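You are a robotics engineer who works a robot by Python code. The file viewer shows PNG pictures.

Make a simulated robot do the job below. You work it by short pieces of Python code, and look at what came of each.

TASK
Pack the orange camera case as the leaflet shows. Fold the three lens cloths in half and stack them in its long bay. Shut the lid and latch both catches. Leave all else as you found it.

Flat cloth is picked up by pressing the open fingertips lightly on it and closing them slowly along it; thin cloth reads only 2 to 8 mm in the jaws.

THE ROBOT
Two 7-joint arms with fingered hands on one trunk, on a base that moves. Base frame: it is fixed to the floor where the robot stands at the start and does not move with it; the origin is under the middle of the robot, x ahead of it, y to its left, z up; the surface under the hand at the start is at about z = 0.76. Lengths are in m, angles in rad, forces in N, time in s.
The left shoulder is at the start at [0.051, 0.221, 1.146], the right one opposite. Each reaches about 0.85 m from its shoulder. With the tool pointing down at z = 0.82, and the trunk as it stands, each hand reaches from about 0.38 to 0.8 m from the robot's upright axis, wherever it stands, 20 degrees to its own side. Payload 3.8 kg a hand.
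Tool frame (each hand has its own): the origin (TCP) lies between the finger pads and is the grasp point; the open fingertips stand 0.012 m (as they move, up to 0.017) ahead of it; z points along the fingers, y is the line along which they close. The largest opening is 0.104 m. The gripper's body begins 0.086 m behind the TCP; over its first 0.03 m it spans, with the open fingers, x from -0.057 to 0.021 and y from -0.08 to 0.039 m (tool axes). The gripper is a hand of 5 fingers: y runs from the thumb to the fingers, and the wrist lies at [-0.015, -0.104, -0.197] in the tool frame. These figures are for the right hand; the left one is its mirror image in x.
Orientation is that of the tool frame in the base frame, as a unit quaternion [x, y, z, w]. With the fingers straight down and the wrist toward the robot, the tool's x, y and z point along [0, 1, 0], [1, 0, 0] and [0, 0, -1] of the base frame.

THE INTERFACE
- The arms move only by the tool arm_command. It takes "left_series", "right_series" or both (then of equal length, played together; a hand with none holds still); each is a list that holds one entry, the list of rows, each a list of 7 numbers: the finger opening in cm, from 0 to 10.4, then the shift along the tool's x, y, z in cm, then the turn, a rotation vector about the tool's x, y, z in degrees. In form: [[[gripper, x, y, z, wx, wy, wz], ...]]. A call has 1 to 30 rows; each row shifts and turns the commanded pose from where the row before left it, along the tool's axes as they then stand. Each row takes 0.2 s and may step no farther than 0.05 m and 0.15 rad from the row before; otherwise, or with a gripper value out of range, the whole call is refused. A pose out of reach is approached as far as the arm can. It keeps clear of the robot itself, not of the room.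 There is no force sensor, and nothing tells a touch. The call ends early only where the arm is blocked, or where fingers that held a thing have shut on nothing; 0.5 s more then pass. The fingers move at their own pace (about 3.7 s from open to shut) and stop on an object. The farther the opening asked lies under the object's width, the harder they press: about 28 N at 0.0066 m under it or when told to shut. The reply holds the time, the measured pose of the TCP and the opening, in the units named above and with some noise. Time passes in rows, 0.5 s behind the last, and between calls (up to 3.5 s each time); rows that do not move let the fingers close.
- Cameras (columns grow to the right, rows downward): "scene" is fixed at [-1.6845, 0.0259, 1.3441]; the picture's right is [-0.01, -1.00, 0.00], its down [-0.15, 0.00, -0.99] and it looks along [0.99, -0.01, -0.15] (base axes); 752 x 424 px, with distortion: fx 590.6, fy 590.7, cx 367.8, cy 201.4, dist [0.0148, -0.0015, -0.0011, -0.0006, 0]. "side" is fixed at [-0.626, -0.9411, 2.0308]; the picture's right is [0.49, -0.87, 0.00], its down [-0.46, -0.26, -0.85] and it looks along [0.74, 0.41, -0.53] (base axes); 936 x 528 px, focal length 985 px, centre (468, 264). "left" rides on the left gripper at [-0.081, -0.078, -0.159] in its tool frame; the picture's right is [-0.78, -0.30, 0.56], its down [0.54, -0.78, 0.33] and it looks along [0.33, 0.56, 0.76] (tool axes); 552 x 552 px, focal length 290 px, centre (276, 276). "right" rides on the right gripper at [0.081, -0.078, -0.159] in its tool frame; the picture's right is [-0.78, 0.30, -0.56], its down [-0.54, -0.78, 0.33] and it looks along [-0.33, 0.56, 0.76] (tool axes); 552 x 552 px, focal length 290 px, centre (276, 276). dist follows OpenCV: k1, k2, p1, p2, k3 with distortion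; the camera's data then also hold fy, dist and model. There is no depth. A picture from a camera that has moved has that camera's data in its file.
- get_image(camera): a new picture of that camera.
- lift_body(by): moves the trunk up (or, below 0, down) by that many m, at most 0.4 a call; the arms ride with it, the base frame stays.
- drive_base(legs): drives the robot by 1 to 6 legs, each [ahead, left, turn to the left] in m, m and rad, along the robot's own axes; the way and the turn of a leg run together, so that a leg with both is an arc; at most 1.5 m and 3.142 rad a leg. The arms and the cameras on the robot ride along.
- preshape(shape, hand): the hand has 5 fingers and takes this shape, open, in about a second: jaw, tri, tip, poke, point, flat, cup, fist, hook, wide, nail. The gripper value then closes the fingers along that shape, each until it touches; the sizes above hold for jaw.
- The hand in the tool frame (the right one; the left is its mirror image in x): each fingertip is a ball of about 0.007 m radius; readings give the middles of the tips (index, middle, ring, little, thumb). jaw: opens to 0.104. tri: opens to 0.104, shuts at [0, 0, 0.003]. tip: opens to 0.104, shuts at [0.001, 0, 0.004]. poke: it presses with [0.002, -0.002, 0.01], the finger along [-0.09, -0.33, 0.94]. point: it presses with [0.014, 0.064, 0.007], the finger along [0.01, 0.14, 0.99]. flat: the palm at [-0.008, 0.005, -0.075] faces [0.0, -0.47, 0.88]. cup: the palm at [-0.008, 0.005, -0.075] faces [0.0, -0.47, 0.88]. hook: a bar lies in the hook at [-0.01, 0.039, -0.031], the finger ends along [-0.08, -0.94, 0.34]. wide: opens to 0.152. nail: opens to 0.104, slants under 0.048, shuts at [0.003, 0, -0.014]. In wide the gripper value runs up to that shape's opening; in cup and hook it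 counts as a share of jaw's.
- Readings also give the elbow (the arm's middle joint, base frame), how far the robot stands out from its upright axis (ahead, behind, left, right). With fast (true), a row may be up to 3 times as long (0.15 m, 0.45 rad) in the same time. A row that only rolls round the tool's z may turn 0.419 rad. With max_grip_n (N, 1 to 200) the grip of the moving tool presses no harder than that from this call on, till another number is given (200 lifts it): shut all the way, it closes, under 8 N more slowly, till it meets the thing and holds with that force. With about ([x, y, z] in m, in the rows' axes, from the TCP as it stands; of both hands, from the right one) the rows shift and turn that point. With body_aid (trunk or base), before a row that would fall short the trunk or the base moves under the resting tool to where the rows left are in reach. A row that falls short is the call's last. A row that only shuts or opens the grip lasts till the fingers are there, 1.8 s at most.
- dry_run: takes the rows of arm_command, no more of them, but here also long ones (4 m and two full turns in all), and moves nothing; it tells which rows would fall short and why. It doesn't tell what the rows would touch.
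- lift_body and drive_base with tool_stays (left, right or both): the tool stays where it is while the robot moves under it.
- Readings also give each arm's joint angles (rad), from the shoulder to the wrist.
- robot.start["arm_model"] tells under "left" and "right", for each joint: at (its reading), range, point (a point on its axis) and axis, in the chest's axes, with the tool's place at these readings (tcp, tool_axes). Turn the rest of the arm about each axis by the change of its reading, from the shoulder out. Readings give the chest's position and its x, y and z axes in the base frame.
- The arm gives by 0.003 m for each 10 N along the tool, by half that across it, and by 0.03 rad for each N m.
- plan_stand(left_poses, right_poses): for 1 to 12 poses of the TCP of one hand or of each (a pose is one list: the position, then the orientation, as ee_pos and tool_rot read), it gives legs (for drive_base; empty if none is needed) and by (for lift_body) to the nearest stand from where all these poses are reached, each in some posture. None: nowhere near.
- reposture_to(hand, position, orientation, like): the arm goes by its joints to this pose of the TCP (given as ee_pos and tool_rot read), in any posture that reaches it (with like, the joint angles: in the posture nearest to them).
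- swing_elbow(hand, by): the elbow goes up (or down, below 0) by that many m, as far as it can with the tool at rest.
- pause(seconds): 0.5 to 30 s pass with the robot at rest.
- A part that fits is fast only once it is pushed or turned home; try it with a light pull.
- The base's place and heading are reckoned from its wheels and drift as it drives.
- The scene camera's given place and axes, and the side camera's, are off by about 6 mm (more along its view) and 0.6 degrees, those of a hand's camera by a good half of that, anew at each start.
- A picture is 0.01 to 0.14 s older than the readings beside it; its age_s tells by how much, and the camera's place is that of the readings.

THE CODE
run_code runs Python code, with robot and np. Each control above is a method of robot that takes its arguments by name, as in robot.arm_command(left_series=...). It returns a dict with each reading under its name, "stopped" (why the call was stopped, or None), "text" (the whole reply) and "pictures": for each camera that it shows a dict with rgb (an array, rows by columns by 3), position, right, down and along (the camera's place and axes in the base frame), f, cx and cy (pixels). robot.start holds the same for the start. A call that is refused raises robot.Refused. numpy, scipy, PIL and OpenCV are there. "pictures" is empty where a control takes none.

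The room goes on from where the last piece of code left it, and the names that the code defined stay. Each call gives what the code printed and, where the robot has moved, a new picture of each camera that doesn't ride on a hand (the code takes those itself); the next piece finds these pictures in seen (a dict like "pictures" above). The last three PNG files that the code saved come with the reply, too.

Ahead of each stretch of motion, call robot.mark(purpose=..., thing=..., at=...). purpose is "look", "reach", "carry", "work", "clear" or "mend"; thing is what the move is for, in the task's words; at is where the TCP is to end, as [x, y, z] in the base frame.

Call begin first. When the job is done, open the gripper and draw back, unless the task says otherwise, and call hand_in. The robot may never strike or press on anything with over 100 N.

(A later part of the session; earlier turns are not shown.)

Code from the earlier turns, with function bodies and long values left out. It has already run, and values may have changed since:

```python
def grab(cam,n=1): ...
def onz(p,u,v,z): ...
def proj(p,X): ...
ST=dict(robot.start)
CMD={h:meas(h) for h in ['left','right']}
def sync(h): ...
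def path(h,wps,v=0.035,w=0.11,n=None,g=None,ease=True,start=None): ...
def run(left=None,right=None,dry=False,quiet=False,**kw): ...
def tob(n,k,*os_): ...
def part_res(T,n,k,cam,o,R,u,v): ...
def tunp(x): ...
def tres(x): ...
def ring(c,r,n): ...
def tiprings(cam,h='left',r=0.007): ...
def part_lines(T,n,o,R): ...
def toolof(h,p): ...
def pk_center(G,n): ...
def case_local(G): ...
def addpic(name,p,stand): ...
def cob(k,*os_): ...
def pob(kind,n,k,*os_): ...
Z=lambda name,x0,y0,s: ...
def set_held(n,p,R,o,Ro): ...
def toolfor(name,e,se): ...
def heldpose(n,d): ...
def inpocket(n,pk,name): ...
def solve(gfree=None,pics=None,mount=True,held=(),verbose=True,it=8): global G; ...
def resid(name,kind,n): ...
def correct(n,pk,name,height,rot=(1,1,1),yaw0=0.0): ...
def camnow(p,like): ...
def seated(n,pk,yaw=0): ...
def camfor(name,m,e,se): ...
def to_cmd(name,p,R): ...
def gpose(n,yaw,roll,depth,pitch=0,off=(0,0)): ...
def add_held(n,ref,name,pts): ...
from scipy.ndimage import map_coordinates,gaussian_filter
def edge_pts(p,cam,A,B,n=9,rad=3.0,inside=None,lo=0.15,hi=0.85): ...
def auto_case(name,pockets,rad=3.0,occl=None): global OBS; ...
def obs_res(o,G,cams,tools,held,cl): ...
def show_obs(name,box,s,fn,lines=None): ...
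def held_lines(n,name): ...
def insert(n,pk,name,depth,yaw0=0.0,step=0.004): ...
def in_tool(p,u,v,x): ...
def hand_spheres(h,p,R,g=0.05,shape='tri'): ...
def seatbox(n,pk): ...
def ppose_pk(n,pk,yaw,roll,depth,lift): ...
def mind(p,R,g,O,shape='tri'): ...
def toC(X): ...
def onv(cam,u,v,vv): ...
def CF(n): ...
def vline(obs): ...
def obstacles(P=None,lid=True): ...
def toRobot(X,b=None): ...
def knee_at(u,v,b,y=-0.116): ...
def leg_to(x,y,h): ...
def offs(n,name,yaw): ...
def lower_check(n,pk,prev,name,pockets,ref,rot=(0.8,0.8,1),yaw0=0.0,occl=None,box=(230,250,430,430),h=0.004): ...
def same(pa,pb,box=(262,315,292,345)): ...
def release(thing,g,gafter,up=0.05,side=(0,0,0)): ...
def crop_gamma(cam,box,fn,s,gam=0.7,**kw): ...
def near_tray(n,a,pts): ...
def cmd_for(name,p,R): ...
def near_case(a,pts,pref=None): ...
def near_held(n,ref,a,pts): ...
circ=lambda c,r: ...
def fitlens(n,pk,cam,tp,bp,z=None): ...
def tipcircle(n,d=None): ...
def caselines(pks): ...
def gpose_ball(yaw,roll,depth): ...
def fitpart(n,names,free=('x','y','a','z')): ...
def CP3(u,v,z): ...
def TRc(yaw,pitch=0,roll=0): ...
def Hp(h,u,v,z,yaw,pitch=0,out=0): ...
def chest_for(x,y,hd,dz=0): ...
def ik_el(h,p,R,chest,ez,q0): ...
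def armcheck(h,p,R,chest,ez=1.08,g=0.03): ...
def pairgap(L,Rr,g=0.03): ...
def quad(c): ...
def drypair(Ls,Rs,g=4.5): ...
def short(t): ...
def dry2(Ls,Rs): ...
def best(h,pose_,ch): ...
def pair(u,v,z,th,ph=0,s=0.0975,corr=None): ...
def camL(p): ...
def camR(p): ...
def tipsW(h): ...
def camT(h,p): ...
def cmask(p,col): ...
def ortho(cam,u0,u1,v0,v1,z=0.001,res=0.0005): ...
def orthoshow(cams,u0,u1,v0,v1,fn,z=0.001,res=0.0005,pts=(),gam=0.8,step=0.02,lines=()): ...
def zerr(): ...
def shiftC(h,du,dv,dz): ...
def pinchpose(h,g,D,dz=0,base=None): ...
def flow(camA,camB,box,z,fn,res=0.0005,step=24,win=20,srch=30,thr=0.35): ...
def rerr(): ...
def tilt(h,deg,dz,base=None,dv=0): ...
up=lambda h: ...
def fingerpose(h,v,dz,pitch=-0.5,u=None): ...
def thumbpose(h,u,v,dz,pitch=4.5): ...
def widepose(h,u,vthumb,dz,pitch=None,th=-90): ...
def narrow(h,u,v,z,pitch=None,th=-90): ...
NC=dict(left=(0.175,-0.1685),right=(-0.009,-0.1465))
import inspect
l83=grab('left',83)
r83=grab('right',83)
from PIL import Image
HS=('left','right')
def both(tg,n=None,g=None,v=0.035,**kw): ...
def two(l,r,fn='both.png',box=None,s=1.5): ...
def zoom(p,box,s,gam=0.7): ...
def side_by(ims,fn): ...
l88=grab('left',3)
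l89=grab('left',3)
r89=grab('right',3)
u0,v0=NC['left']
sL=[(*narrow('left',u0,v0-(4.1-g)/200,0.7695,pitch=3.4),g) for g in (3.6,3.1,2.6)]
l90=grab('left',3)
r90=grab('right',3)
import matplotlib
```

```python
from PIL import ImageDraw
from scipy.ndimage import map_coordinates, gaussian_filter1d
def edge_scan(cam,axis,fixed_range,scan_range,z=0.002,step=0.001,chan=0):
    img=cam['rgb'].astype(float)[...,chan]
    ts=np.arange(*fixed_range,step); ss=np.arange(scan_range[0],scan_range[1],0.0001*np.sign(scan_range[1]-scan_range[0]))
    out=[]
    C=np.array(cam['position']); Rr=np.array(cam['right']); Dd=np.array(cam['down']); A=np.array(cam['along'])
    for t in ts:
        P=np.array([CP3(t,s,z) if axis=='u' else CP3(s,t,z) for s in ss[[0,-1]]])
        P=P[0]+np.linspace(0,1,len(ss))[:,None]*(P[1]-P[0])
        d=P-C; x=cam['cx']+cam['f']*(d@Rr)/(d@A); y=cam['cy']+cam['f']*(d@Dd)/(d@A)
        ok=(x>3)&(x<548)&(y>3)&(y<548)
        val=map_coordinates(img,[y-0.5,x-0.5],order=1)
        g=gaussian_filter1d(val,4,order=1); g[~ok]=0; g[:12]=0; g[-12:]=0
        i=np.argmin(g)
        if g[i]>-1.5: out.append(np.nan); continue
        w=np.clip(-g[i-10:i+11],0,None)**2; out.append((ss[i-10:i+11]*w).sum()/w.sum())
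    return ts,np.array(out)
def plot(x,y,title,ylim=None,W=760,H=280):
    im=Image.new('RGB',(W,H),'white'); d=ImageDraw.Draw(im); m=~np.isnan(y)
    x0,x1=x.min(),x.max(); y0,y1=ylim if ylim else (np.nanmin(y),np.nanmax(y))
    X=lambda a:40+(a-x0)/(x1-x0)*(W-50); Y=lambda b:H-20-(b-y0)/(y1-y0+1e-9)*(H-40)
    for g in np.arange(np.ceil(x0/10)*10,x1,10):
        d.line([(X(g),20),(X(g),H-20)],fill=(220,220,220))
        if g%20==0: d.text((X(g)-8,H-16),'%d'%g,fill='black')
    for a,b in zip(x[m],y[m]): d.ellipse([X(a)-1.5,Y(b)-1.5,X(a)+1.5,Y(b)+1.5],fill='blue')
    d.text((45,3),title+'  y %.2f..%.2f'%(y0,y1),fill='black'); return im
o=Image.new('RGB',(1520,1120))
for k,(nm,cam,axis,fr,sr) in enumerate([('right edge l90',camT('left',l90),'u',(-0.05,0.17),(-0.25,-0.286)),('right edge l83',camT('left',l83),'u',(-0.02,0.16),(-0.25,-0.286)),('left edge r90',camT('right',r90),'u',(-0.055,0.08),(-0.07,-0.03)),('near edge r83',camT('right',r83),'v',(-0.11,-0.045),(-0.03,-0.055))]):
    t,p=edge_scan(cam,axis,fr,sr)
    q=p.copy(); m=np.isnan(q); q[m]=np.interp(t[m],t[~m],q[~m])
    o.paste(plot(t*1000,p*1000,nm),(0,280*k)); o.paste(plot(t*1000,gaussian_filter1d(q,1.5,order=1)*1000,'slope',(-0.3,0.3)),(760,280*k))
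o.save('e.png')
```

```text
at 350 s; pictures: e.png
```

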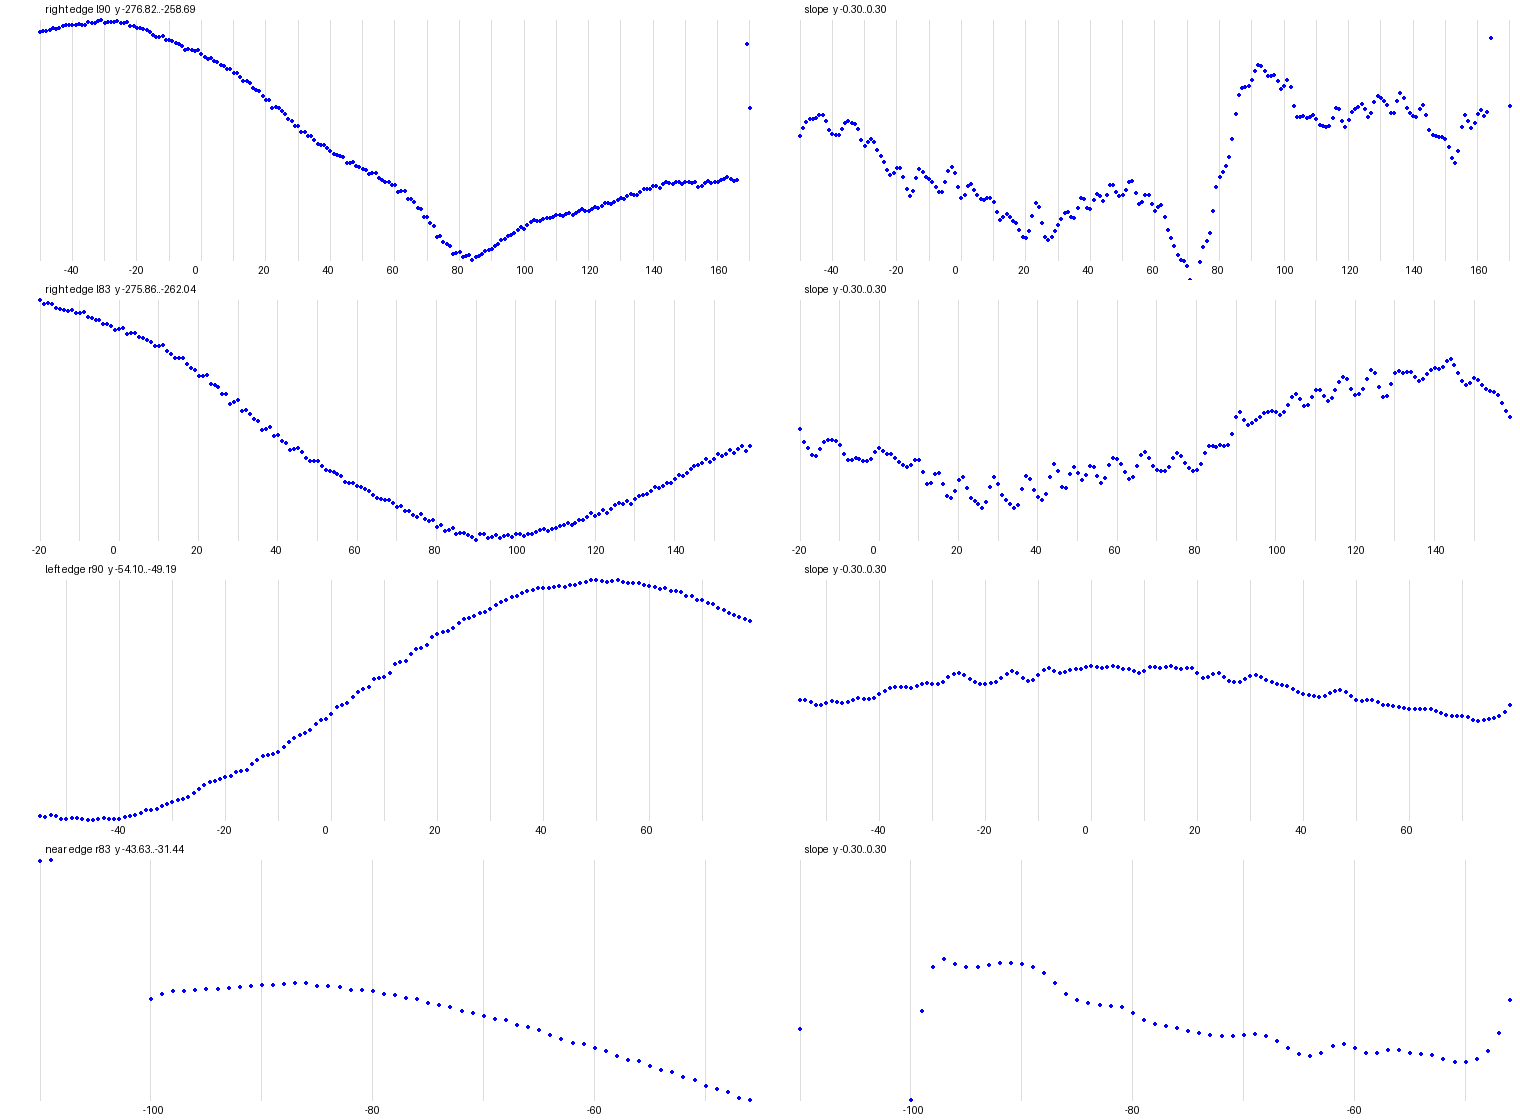

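```python
robot.mark(purpose='mend',thing='pink lens cloth, far end of the centre line',at=CMD['left'][0].tolist())
NC['left']=(0.171,-0.1672)
sL=[(*narrow('left',0.171,-0.174,0.775,pitch=2.6),2.7),(*narrow('left',0.171,-0.171,0.776,pitch=2.0),5.0),(*narrow('left',*NC['left'],0.776,pitch=2.0),5.0),(*narrow('left',*NC['left'],0.776,pitch=2.0),5.0),(*narrow('left',*NC['left'],0.776,pitch=2.0),5.0),(*narrow('left',*NC['left'],0.7735,pitch=2.0),5.0),(*narrow('left',*NC['left'],0.7703,pitch=2.0),5.0)]
run(sL,None,quiet=True)
print(zerr(), rerr(), [ST[h+'_grip_width'] for h in HS], ST['stopped'], ST['left_ee_pos'])
for h in HS: print(h,[np.round(toC(t),4) for t in tipsW(h)])
l91=grab('left',3); r91=grab('right',3)
two(l91,r91,box=(200,200,400,450),s=4)
flow(camT('left',l90),camT('left',l91),(0.06,0.22,-0.28,-0.05),0.002,'f1.png',step=16,win=14,srch=30,thr=0.3)
```

```text
NOTE ["left joints allow a turn about the tool's z of: [0.698, -2.793]"]
{'left': np.float64(1.1), 'right': np.float64(0.2)} {'left': [-0.14, -0.16, -0.04], 'right': [-0.13, 0.1, -0.03]} [0.0493, 0.0139] None [0.7053, -0.1213, 0.7714]
left [array([ 0.1606, -0.1977,  0.0099]), array([ 0.1773, -0.2009,  0.0094]), array([ 0.1743, -0.1345,  0.0082])]
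right [array([ 0.0015, -0.16  ,  0.0101]), array([-0.0165, -0.1616,  0.0092]), array([-0.0109, -0.1347,  0.0103])]
at 352 s; pictures: scene, side, both.png, f1.png
```

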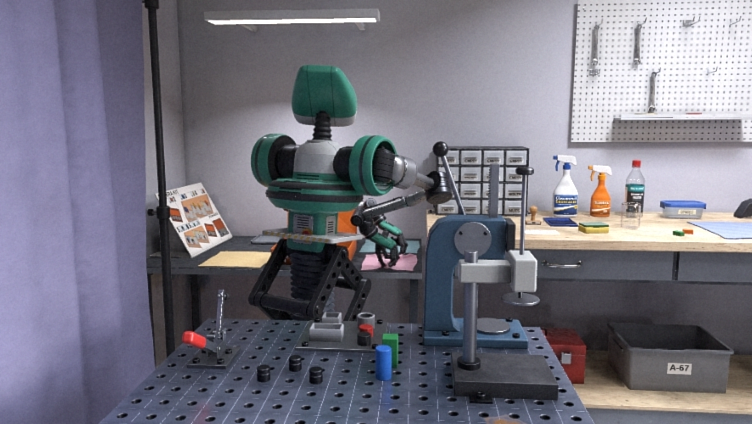

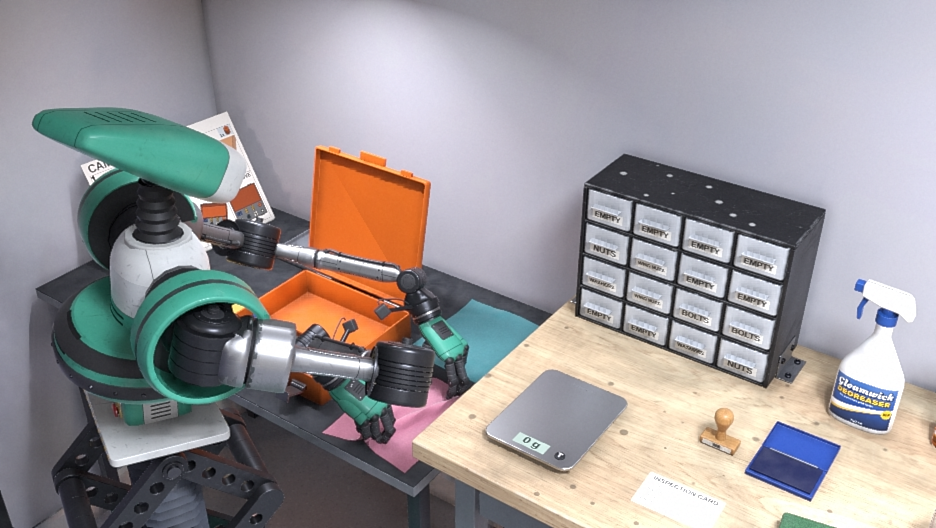

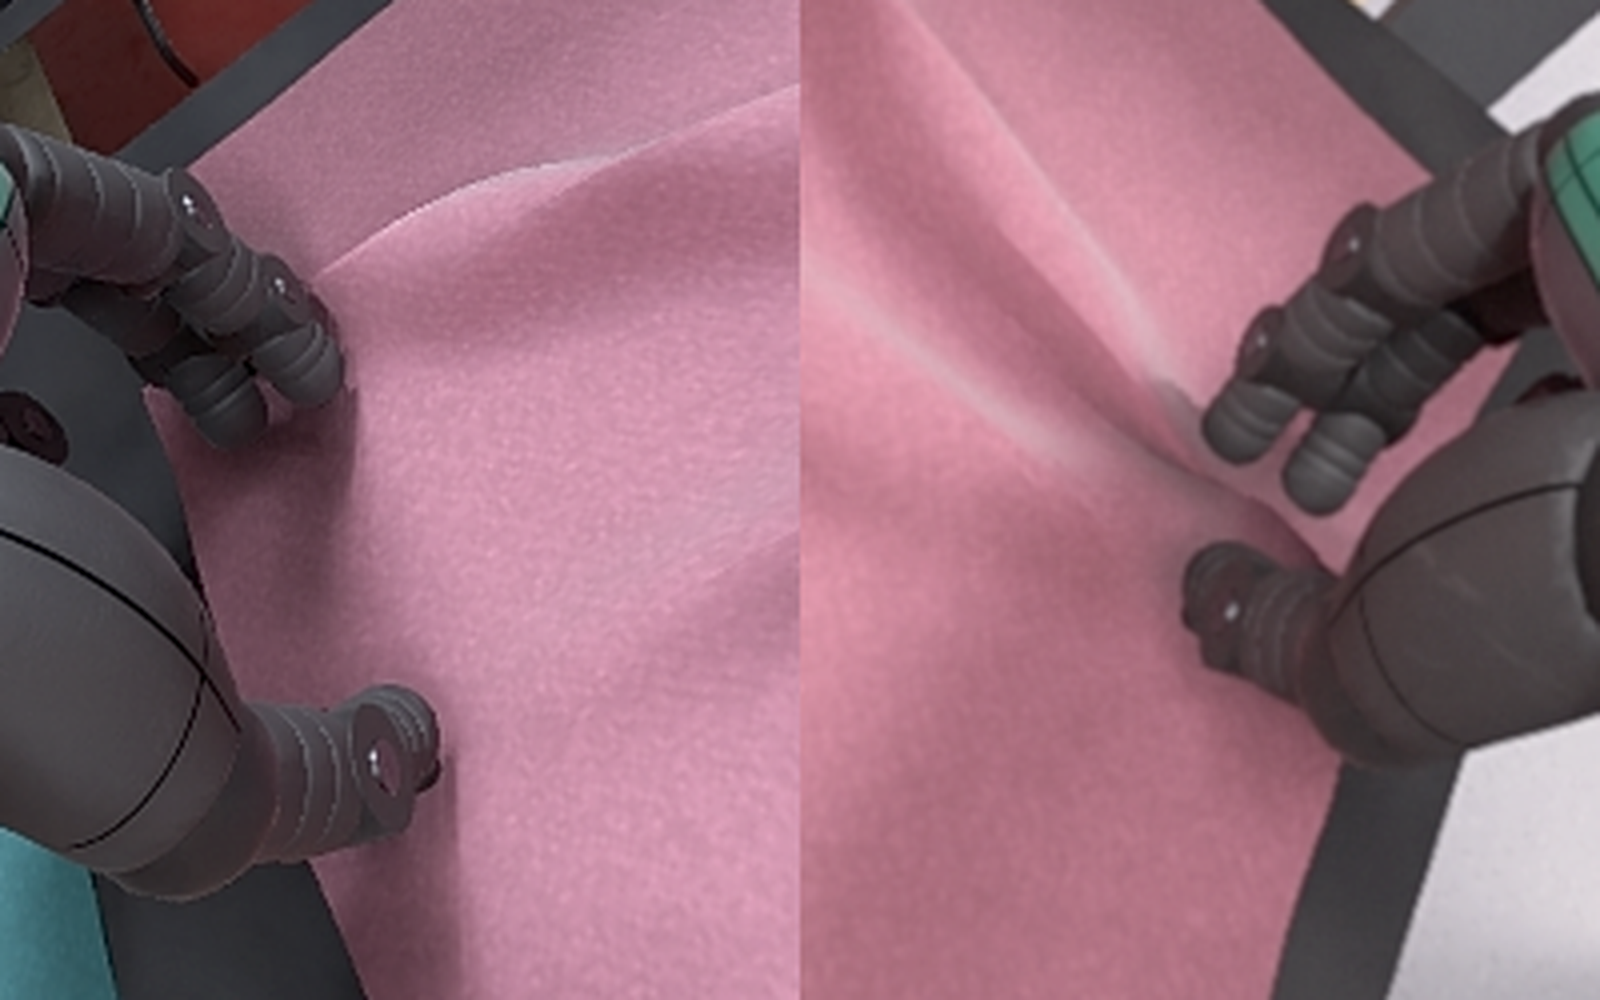

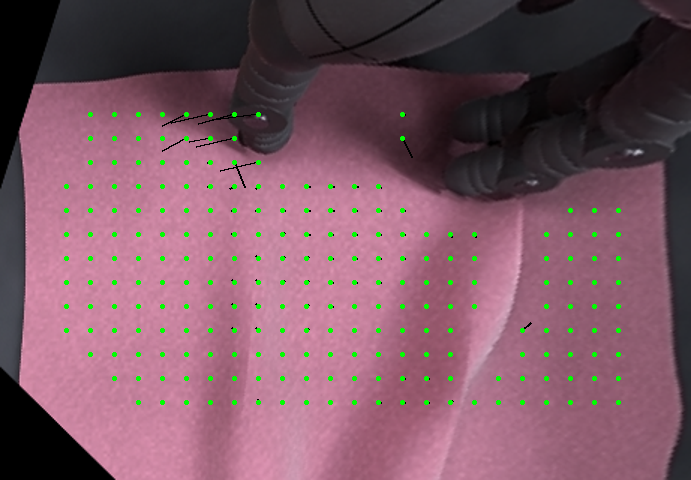

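```python
robot.mark(purpose='work',thing='pinch the pink lens cloth along its centre line',at=CMD['left'][0].tolist())
u0,v0=NC['left']
sL=[(*narrow('left',u0,v0-(5.0-g)/400,0.7703,pitch=2.4),g) for g in (4.6,4.2,3.8)]
run(sL,None,quiet=True)
print(zerr(), rerr(), [ST[h+'_grip_width'] for h in HS], ST['stopped'], ST['left_ee_pos'])
for h in HS: print(h,[np.round(toC(t),4) for t in tipsW(h)])
l92=grab('left',3); r92=grab('right',3)
two(l92,r92,box=(200,200,400,450),s=4)
flow(camT('left',l91),camT('left',l92),(0.06,0.22,-0.28,-0.05),0.002,'f1.png',step=16,win=14,srch=30,thr=0.3)
```

```text
NOTE ["left joints allow a turn about the tool's z of: [0.698, -2.793]", 'stopped in row 3 (left hand): the held thing left the tool; the commanded pose is now the measured one']
STOPPED stopped in row 3 (left hand): the held thing left the tool; the commanded pose is now the measured one
{'left': np.float64(0.2), 'right': np.float64(0.2)} {'left': [-0.07, -0.01, -0.06], 'right': [-0.13, 0.1, -0.03]} [0.032, 0.0139] stopped in row 3 (left hand): the held thing left the tool; the commanded pose is now the measured one [0.705, -0.1242, 0.7705]
left [array([ 0.1608, -0.1953,  0.0103]), array([ 0.1776, -0.1951,  0.0095]), array([ 0.1735, -0.1484,  0.009 ])]
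right [array([ 0.0016, -0.1601,  0.0101]), array([-0.0159, -0.1619,  0.01  ]), array([-0.0108, -0.1348,  0.0103])]
at 353 s; pictures: scene, side, both.png, f1.png
```

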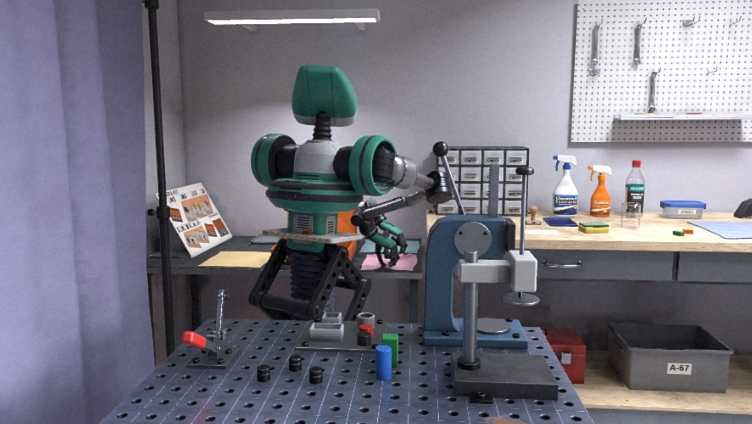

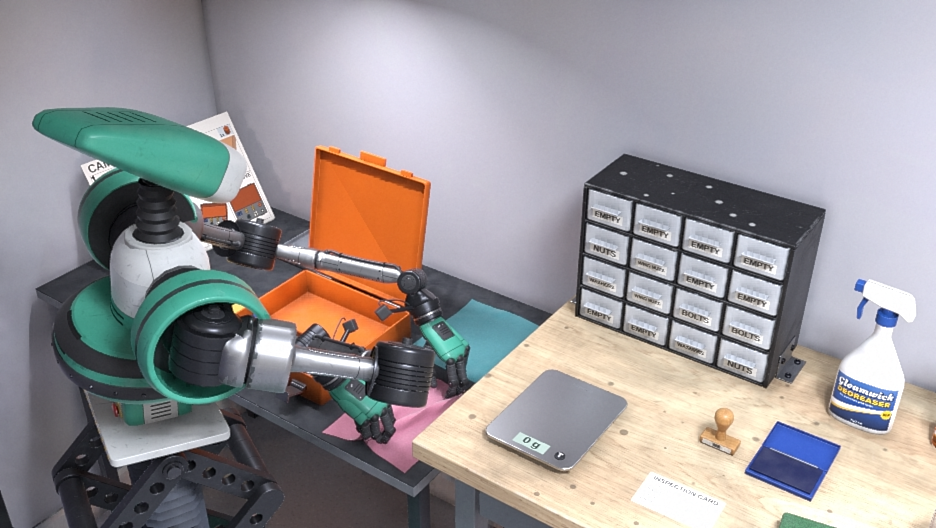

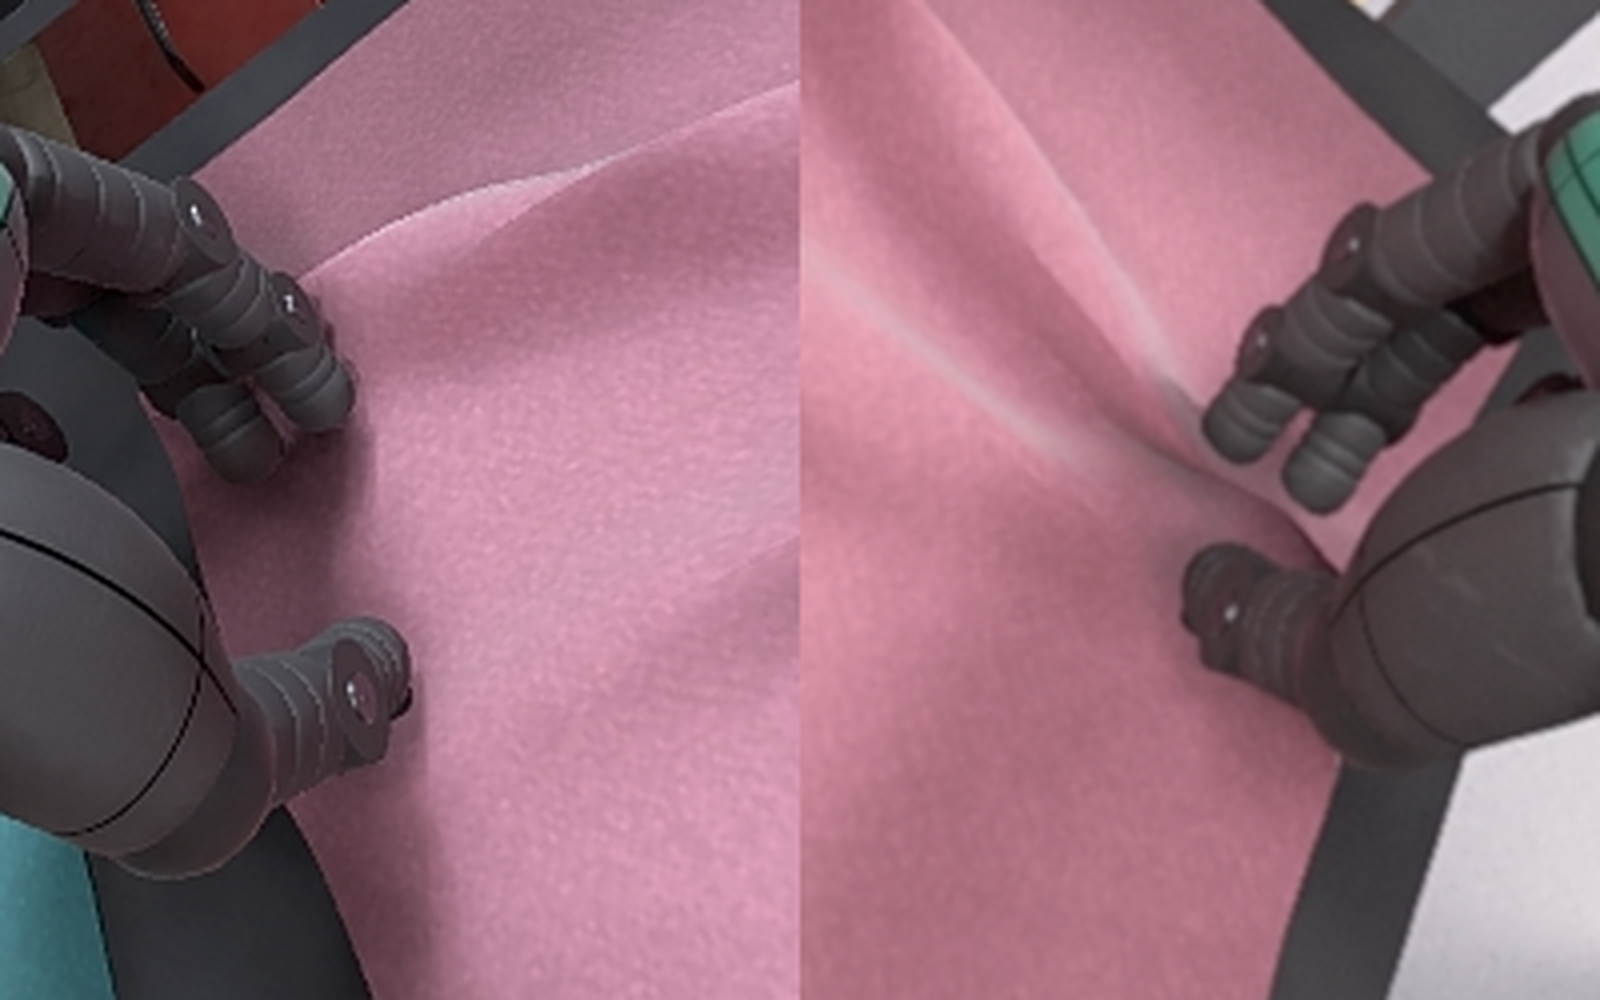

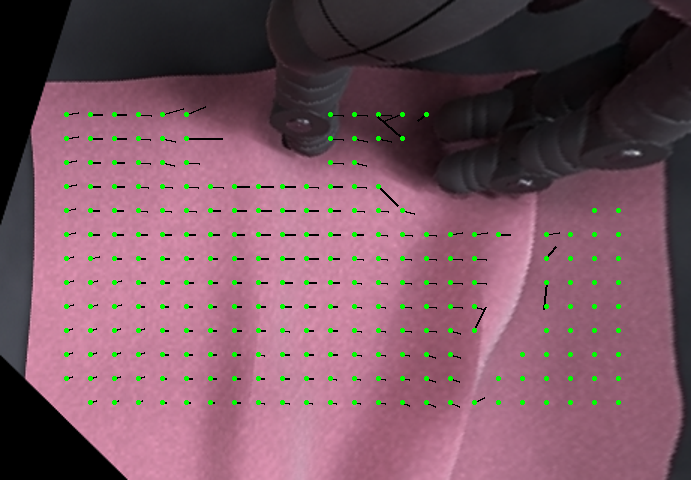

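```python
sync('left')
robot.mark(purpose='mend',thing='pink lens cloth, its standing ridge',at=narrow('left',0.171,-0.2,0.795)[0].tolist())
tg={'left':[narrow('left',0.171,-0.172,0.781,pitch=2.0),narrow('left',0.171,-0.178,0.792,pitch=2.0),narrow('left',0.171,-0.2,0.797,pitch=2.0)],
    'right':[narrow('right',-0.009,-0.1465,0.781),narrow('right',-0.009,-0.149,0.792),narrow('right',-0.009,-0.158,0.797)]}
s={h:path(h,tg[h],n=6) for h in HS}
gs={'left':[3.8,3.8,4.5,5,5,5],'right':[2.5,2.5,4,5,5,5]}
s={h:[(p,R,g) for (p,R,_),g in zip(s[h],gs[h])] for h in HS}
run(s['left'],s['right'],quiet=True)
print(zerr(), rerr(), [ST[h+'_grip_width'] for h in HS], ST['stopped'])
for h in HS: print(h,[np.round(toC(t),4) for t in tipsW(h)])
l93=grab('left',3); r93=grab('right',3)
two(l93,r93)
orthoshow([camT('left',l93),camT('right',r93)],-0.07,0.24,-0.30,-0.02,'o.png')
```

```text
NOTE ["left joints allow a turn about the tool's z of: [0.698, -2.443]", "right joints allow a turn about the tool's z of: [0.349, -2.094]"]
{'left': np.float64(0.2), 'right': np.float64(0.7)} {'left': [0.21, -0.2, -0.06], 'right': [-0.13, 0.1, -0.03]} [0.049, 0.0486] None
left [array([ 0.158 , -0.2313,  0.0373]), array([ 0.1762, -0.2326,  0.0351]), array([ 0.1754, -0.167 ,  0.0354])]
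right [array([ 0.0049, -0.1901,  0.0374]), array([-0.0137, -0.1919,  0.0345]), array([-0.0135, -0.1266,  0.0366])]
at 355 s; pictures: scene, side, both.png, o.png
```

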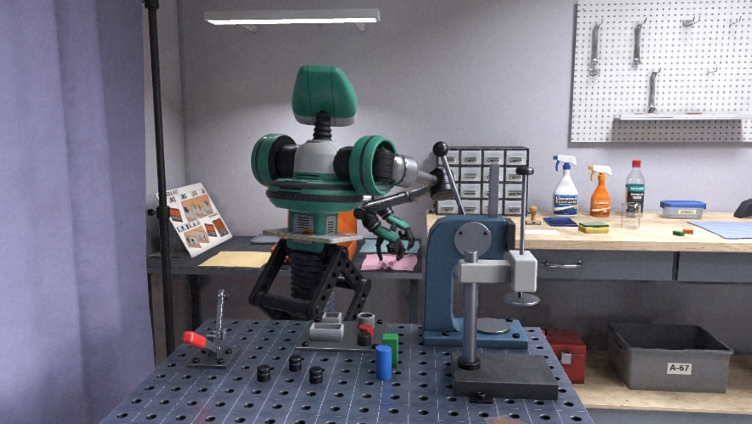

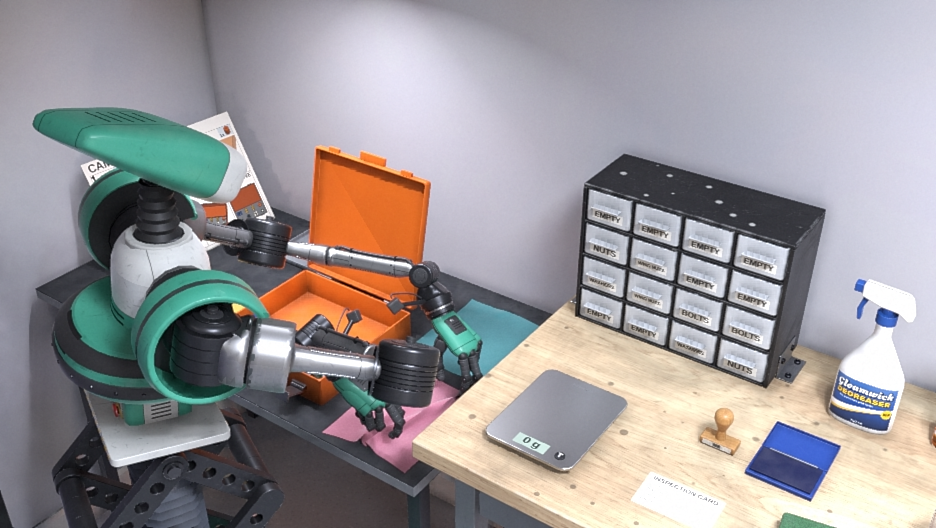

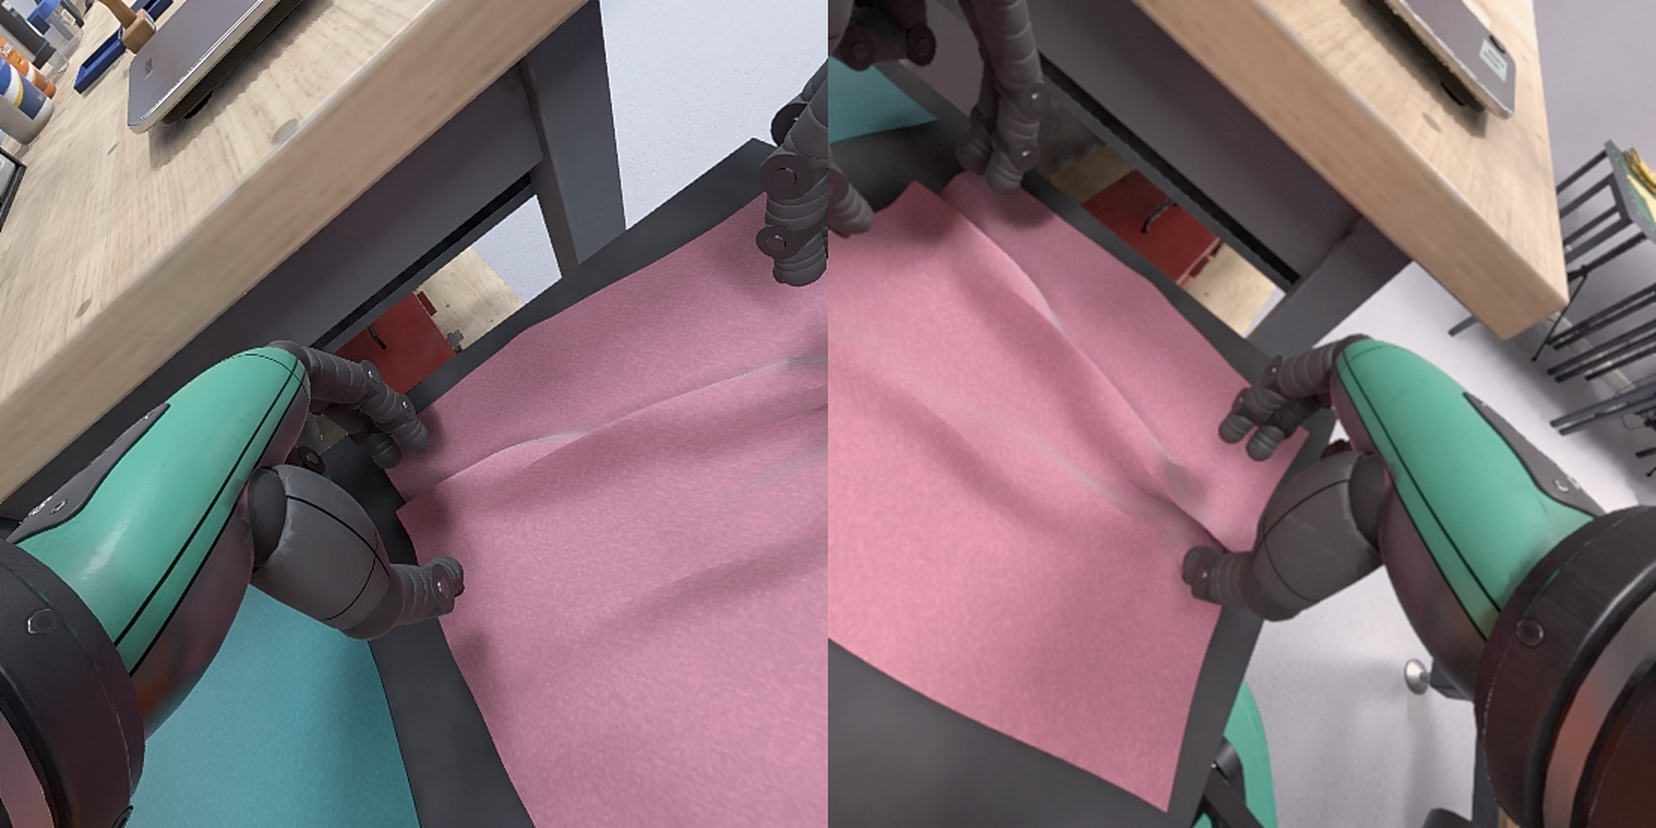

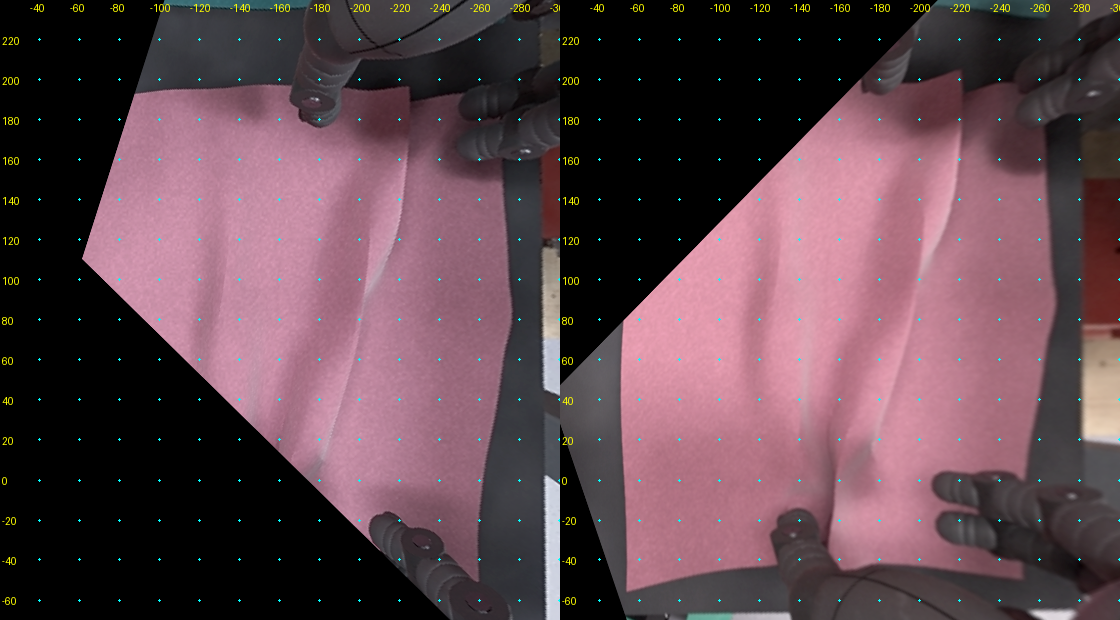

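```python
S93=grab('side',4); C93=grab('scene',4)
side_by([zoom(S93,(320,390,430,480),8),zoom(C93,(355,240,425,280),10)],'z2.png')
side_by([zoom(r93,(190,280,310,400),7),zoom(l93,(230,280,350,400),7)],'z.png')
```

```text
at 355 s; pictures: z2.png, z.png
```

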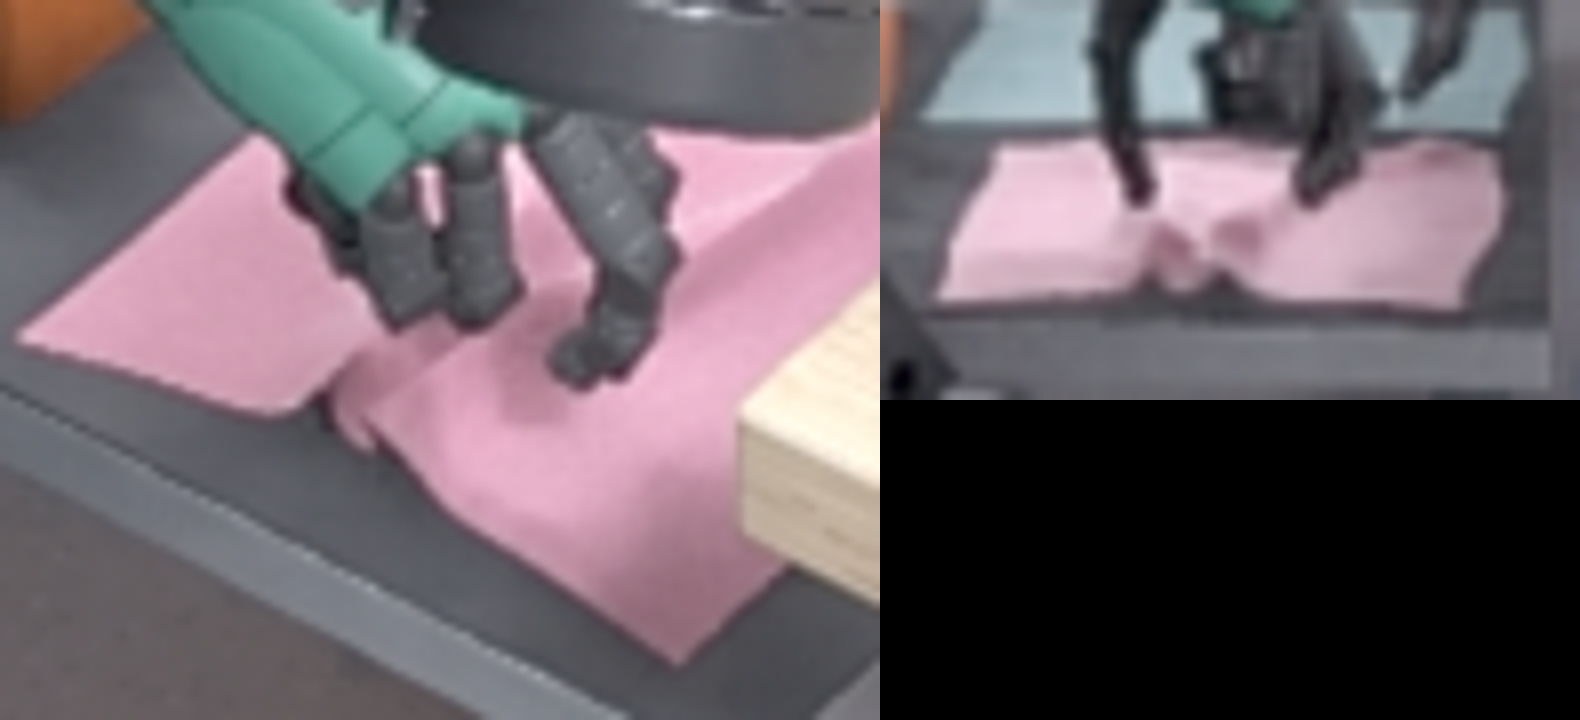

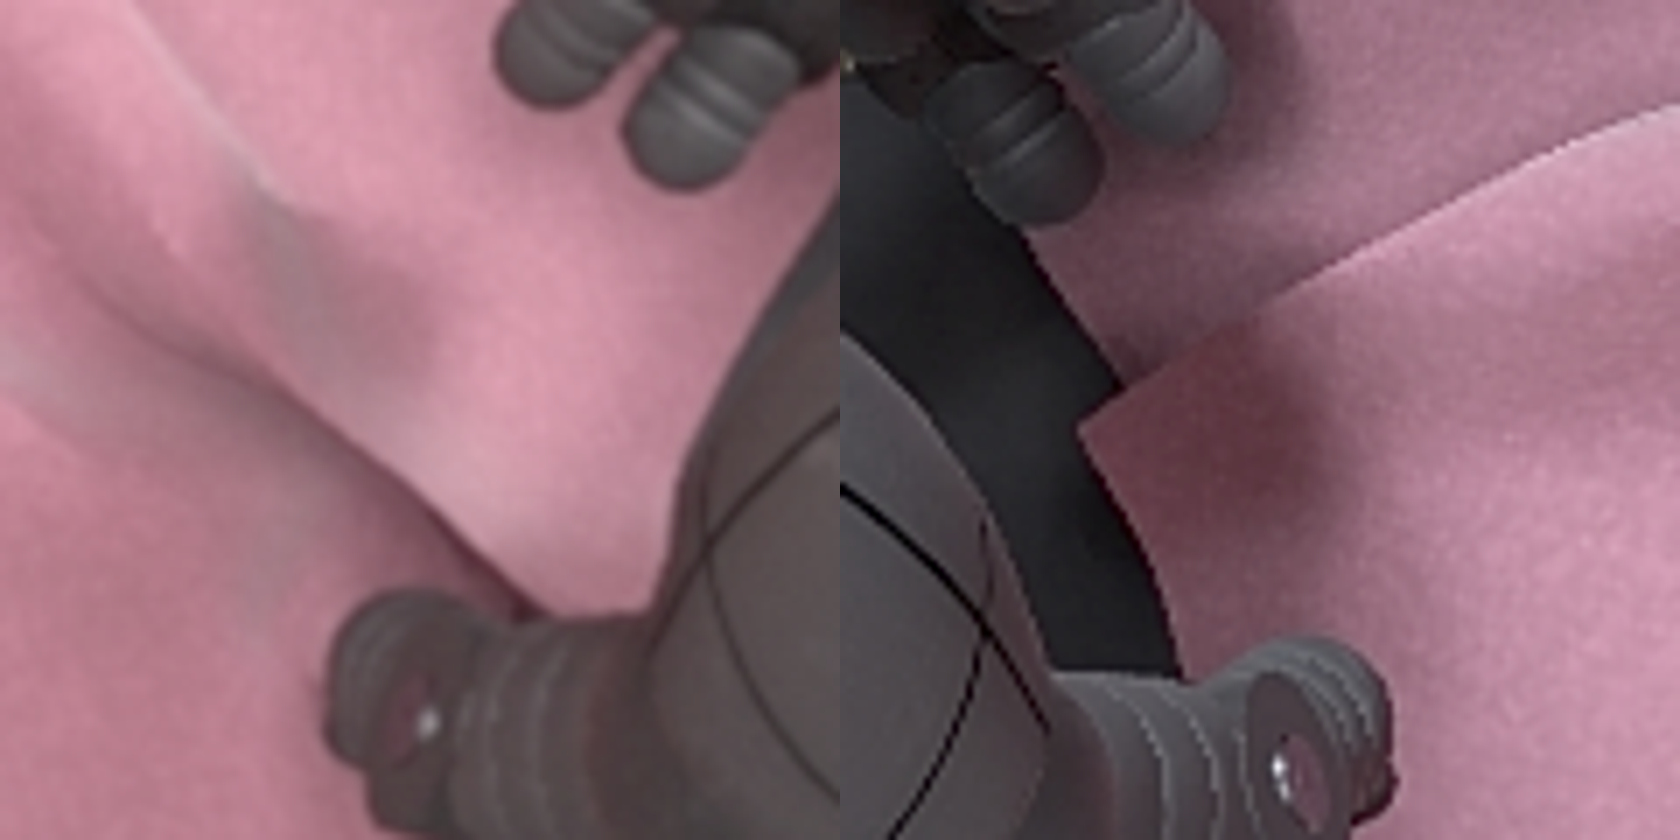

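```python
robot.mark(purpose='reach',thing='pink lens cloth, ridge at both ends',at=narrow('left',0.168,-0.2,0.7712)[0].tolist())
NC={'left':(0.168,-0.2005),'right':(-0.016,-0.1615)}
ZN={'left':0.7708,'right':0.7708}
PT={'left':2.6,'right':1.6}
tg={h:[narrow(h,*NC[h],0.783,pitch=PT[h]),narrow(h,*NC[h],ZN[h],pitch=PT[h])] for h in HS}
s={h:path(h,tg[h],n=5,g=5.3) for h in HS}
run(s['left'],s['right'],quiet=True)
print(zerr(), rerr(), [ST[h+'_grip_width'] for h in HS], ST['stopped'])
for h in HS: print(h,[np.round(toC(t),4) for t in tipsW(h)])
l94=grab('left',3); r94=grab('right',3)
two(l94,r94,box=(200,200,400,450),s=4,fn='b2.png')
```

```text
NOTE ["left joints allow a turn about the tool's z of: [0.524, -2.443]", "right joints allow a turn about the tool's z of: [0.349, -2.269]"]
{'left': np.float64(0.3), 'right': np.float64(0.2)} {'left': [0.24, -0.14, 0.02], 'right': [-0.11, 0.08, 0.0]} [0.0524, 0.0524] None
left [array([ 0.1551, -0.2318,  0.0109]), array([ 0.1733, -0.2352,  0.009 ]), array([ 0.1711, -0.1654,  0.0089])]
right [array([-0.0024, -0.1945,  0.0114]), array([-0.0196, -0.198 ,  0.0088]), array([-0.0206, -0.1281,  0.0088])]
at 356 s; pictures: scene, side, b2.png
```

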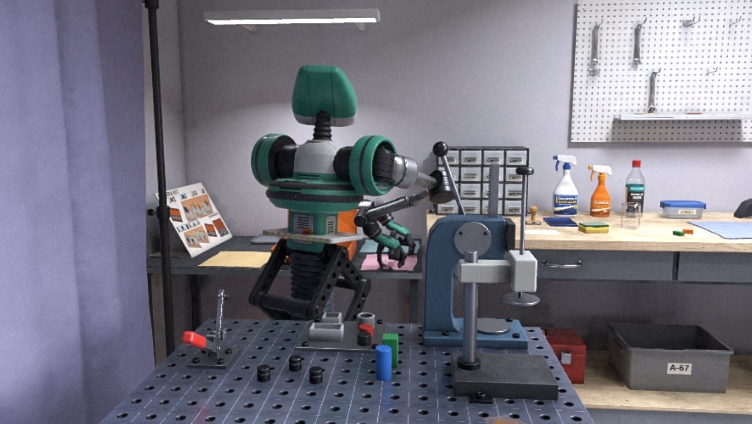

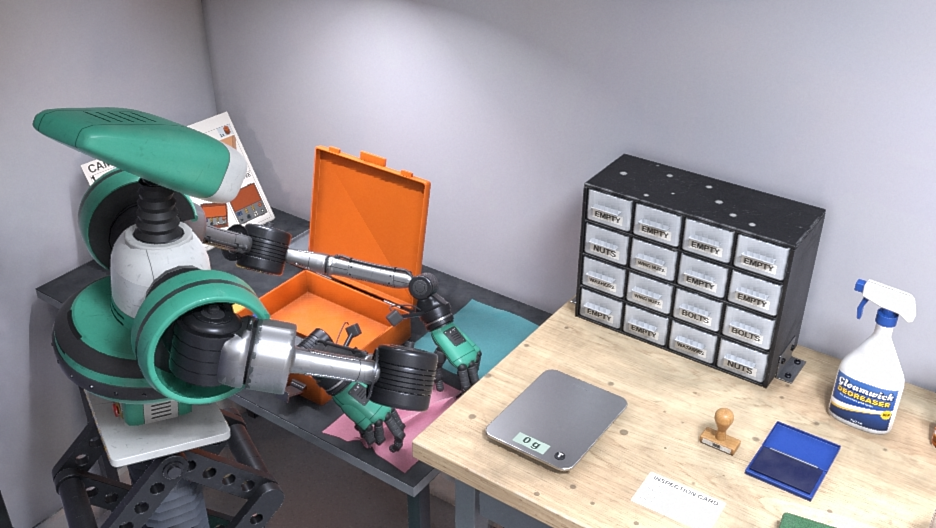

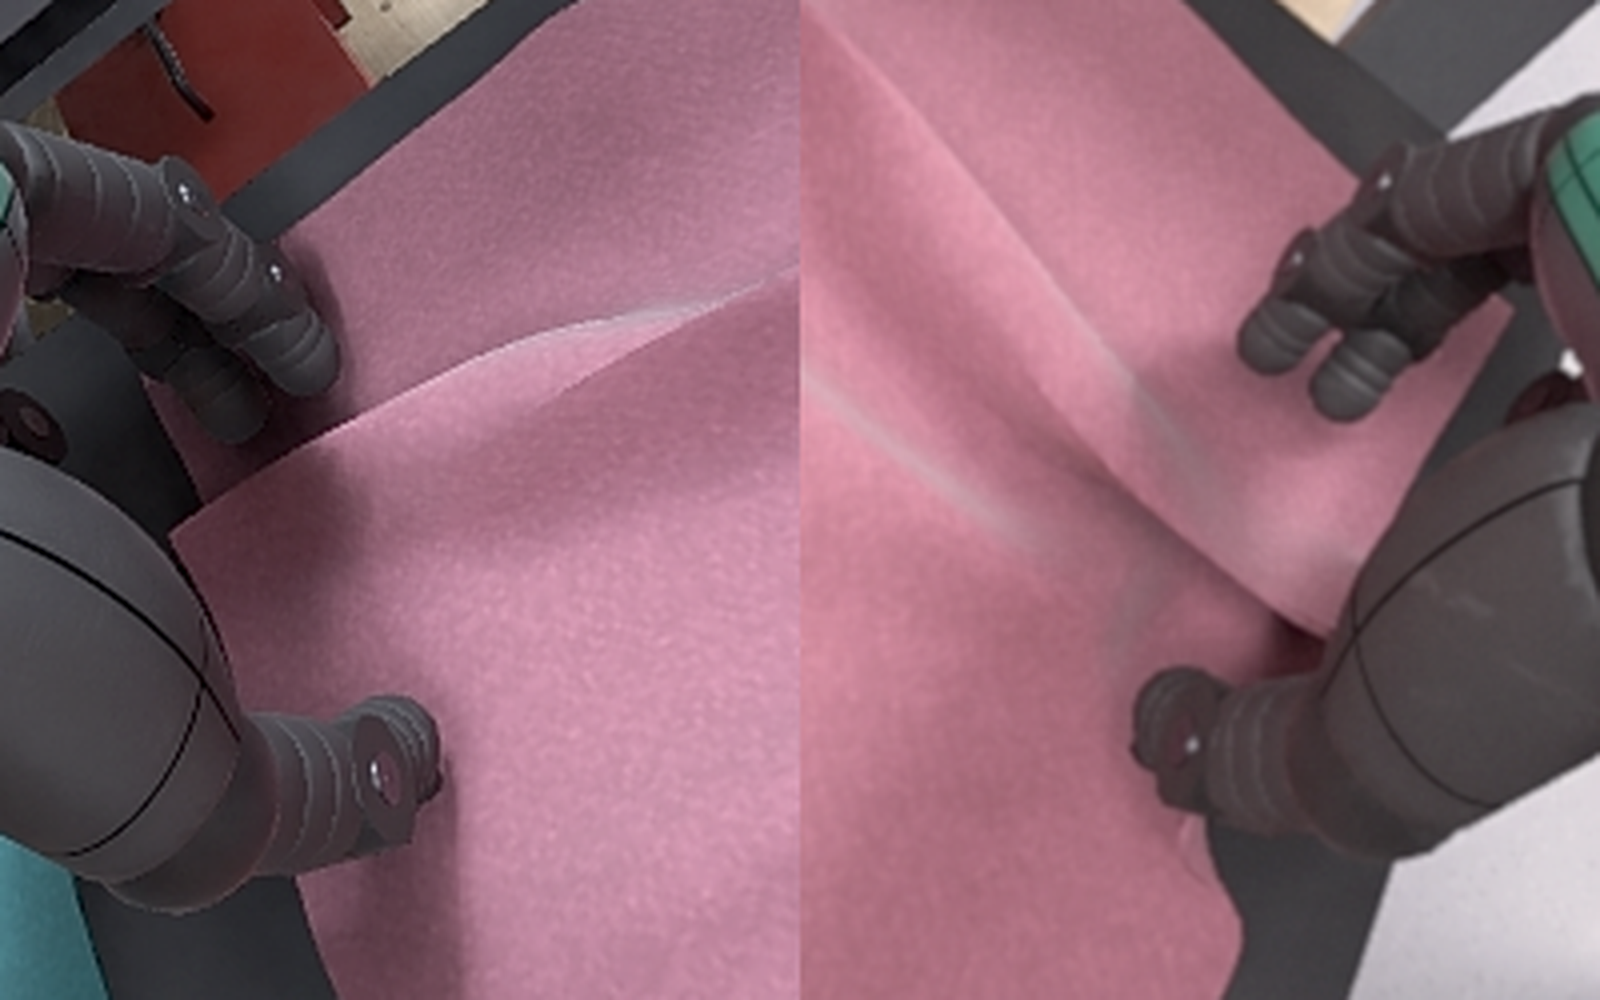

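```python
robot.mark(purpose='work',thing='pinch the pink lens cloth at both ends of its ridge',at=narrow('left',0.168,-0.185,0.7708)[0].tolist())
SH={'left':1/200,'right':0.15/200}
def closing(gs,dz=0):
    return {h:[(*narrow(h,NC[h][0],NC[h][1]+(5.3-g)*SH[h],ZN[h]+dz,pitch=PT[h]),g) for g in gs] for h in HS}
s=closing([4.8,4.3,3.8,3.3,2.9,2.5])
run(s['left'],s['right'],quiet=True)
print(zerr(), rerr(), [ST[h+'_grip_width'] for h in HS], ST['stopped'])
for h in HS: print(h,[np.round(toC(t),4) for t in tipsW(h)])
l95=grab('left',3); r95=grab('right',3)
two(l95,r95,box=(200,200,400,450),s=4,fn='b2.png')
two(l95,r95)
```

```text
NOTE ["left joints allow a turn about the tool's z of: [0.698, -2.618]", "right joints allow a turn about the tool's z of: [0.349, -2.269]"]
{'left': np.float64(0.0), 'right': np.float64(0.0)} {'left': [0.25, -0.01, -0.11], 'right': [0.01, -0.03, 0.01]} [0.0207, 0.0224] None
left [array([ 0.1593, -0.1996,  0.0117]), array([ 0.1756, -0.2003,  0.0103]), array([ 0.1678, -0.1827,  0.0142])]
right [array([-0.0059, -0.175 ,  0.0114]), array([-0.0218, -0.1771,  0.0114]), array([-0.0152, -0.1541,  0.0132])]
at 358 s; pictures: scene, side, b2.png, both.png
```

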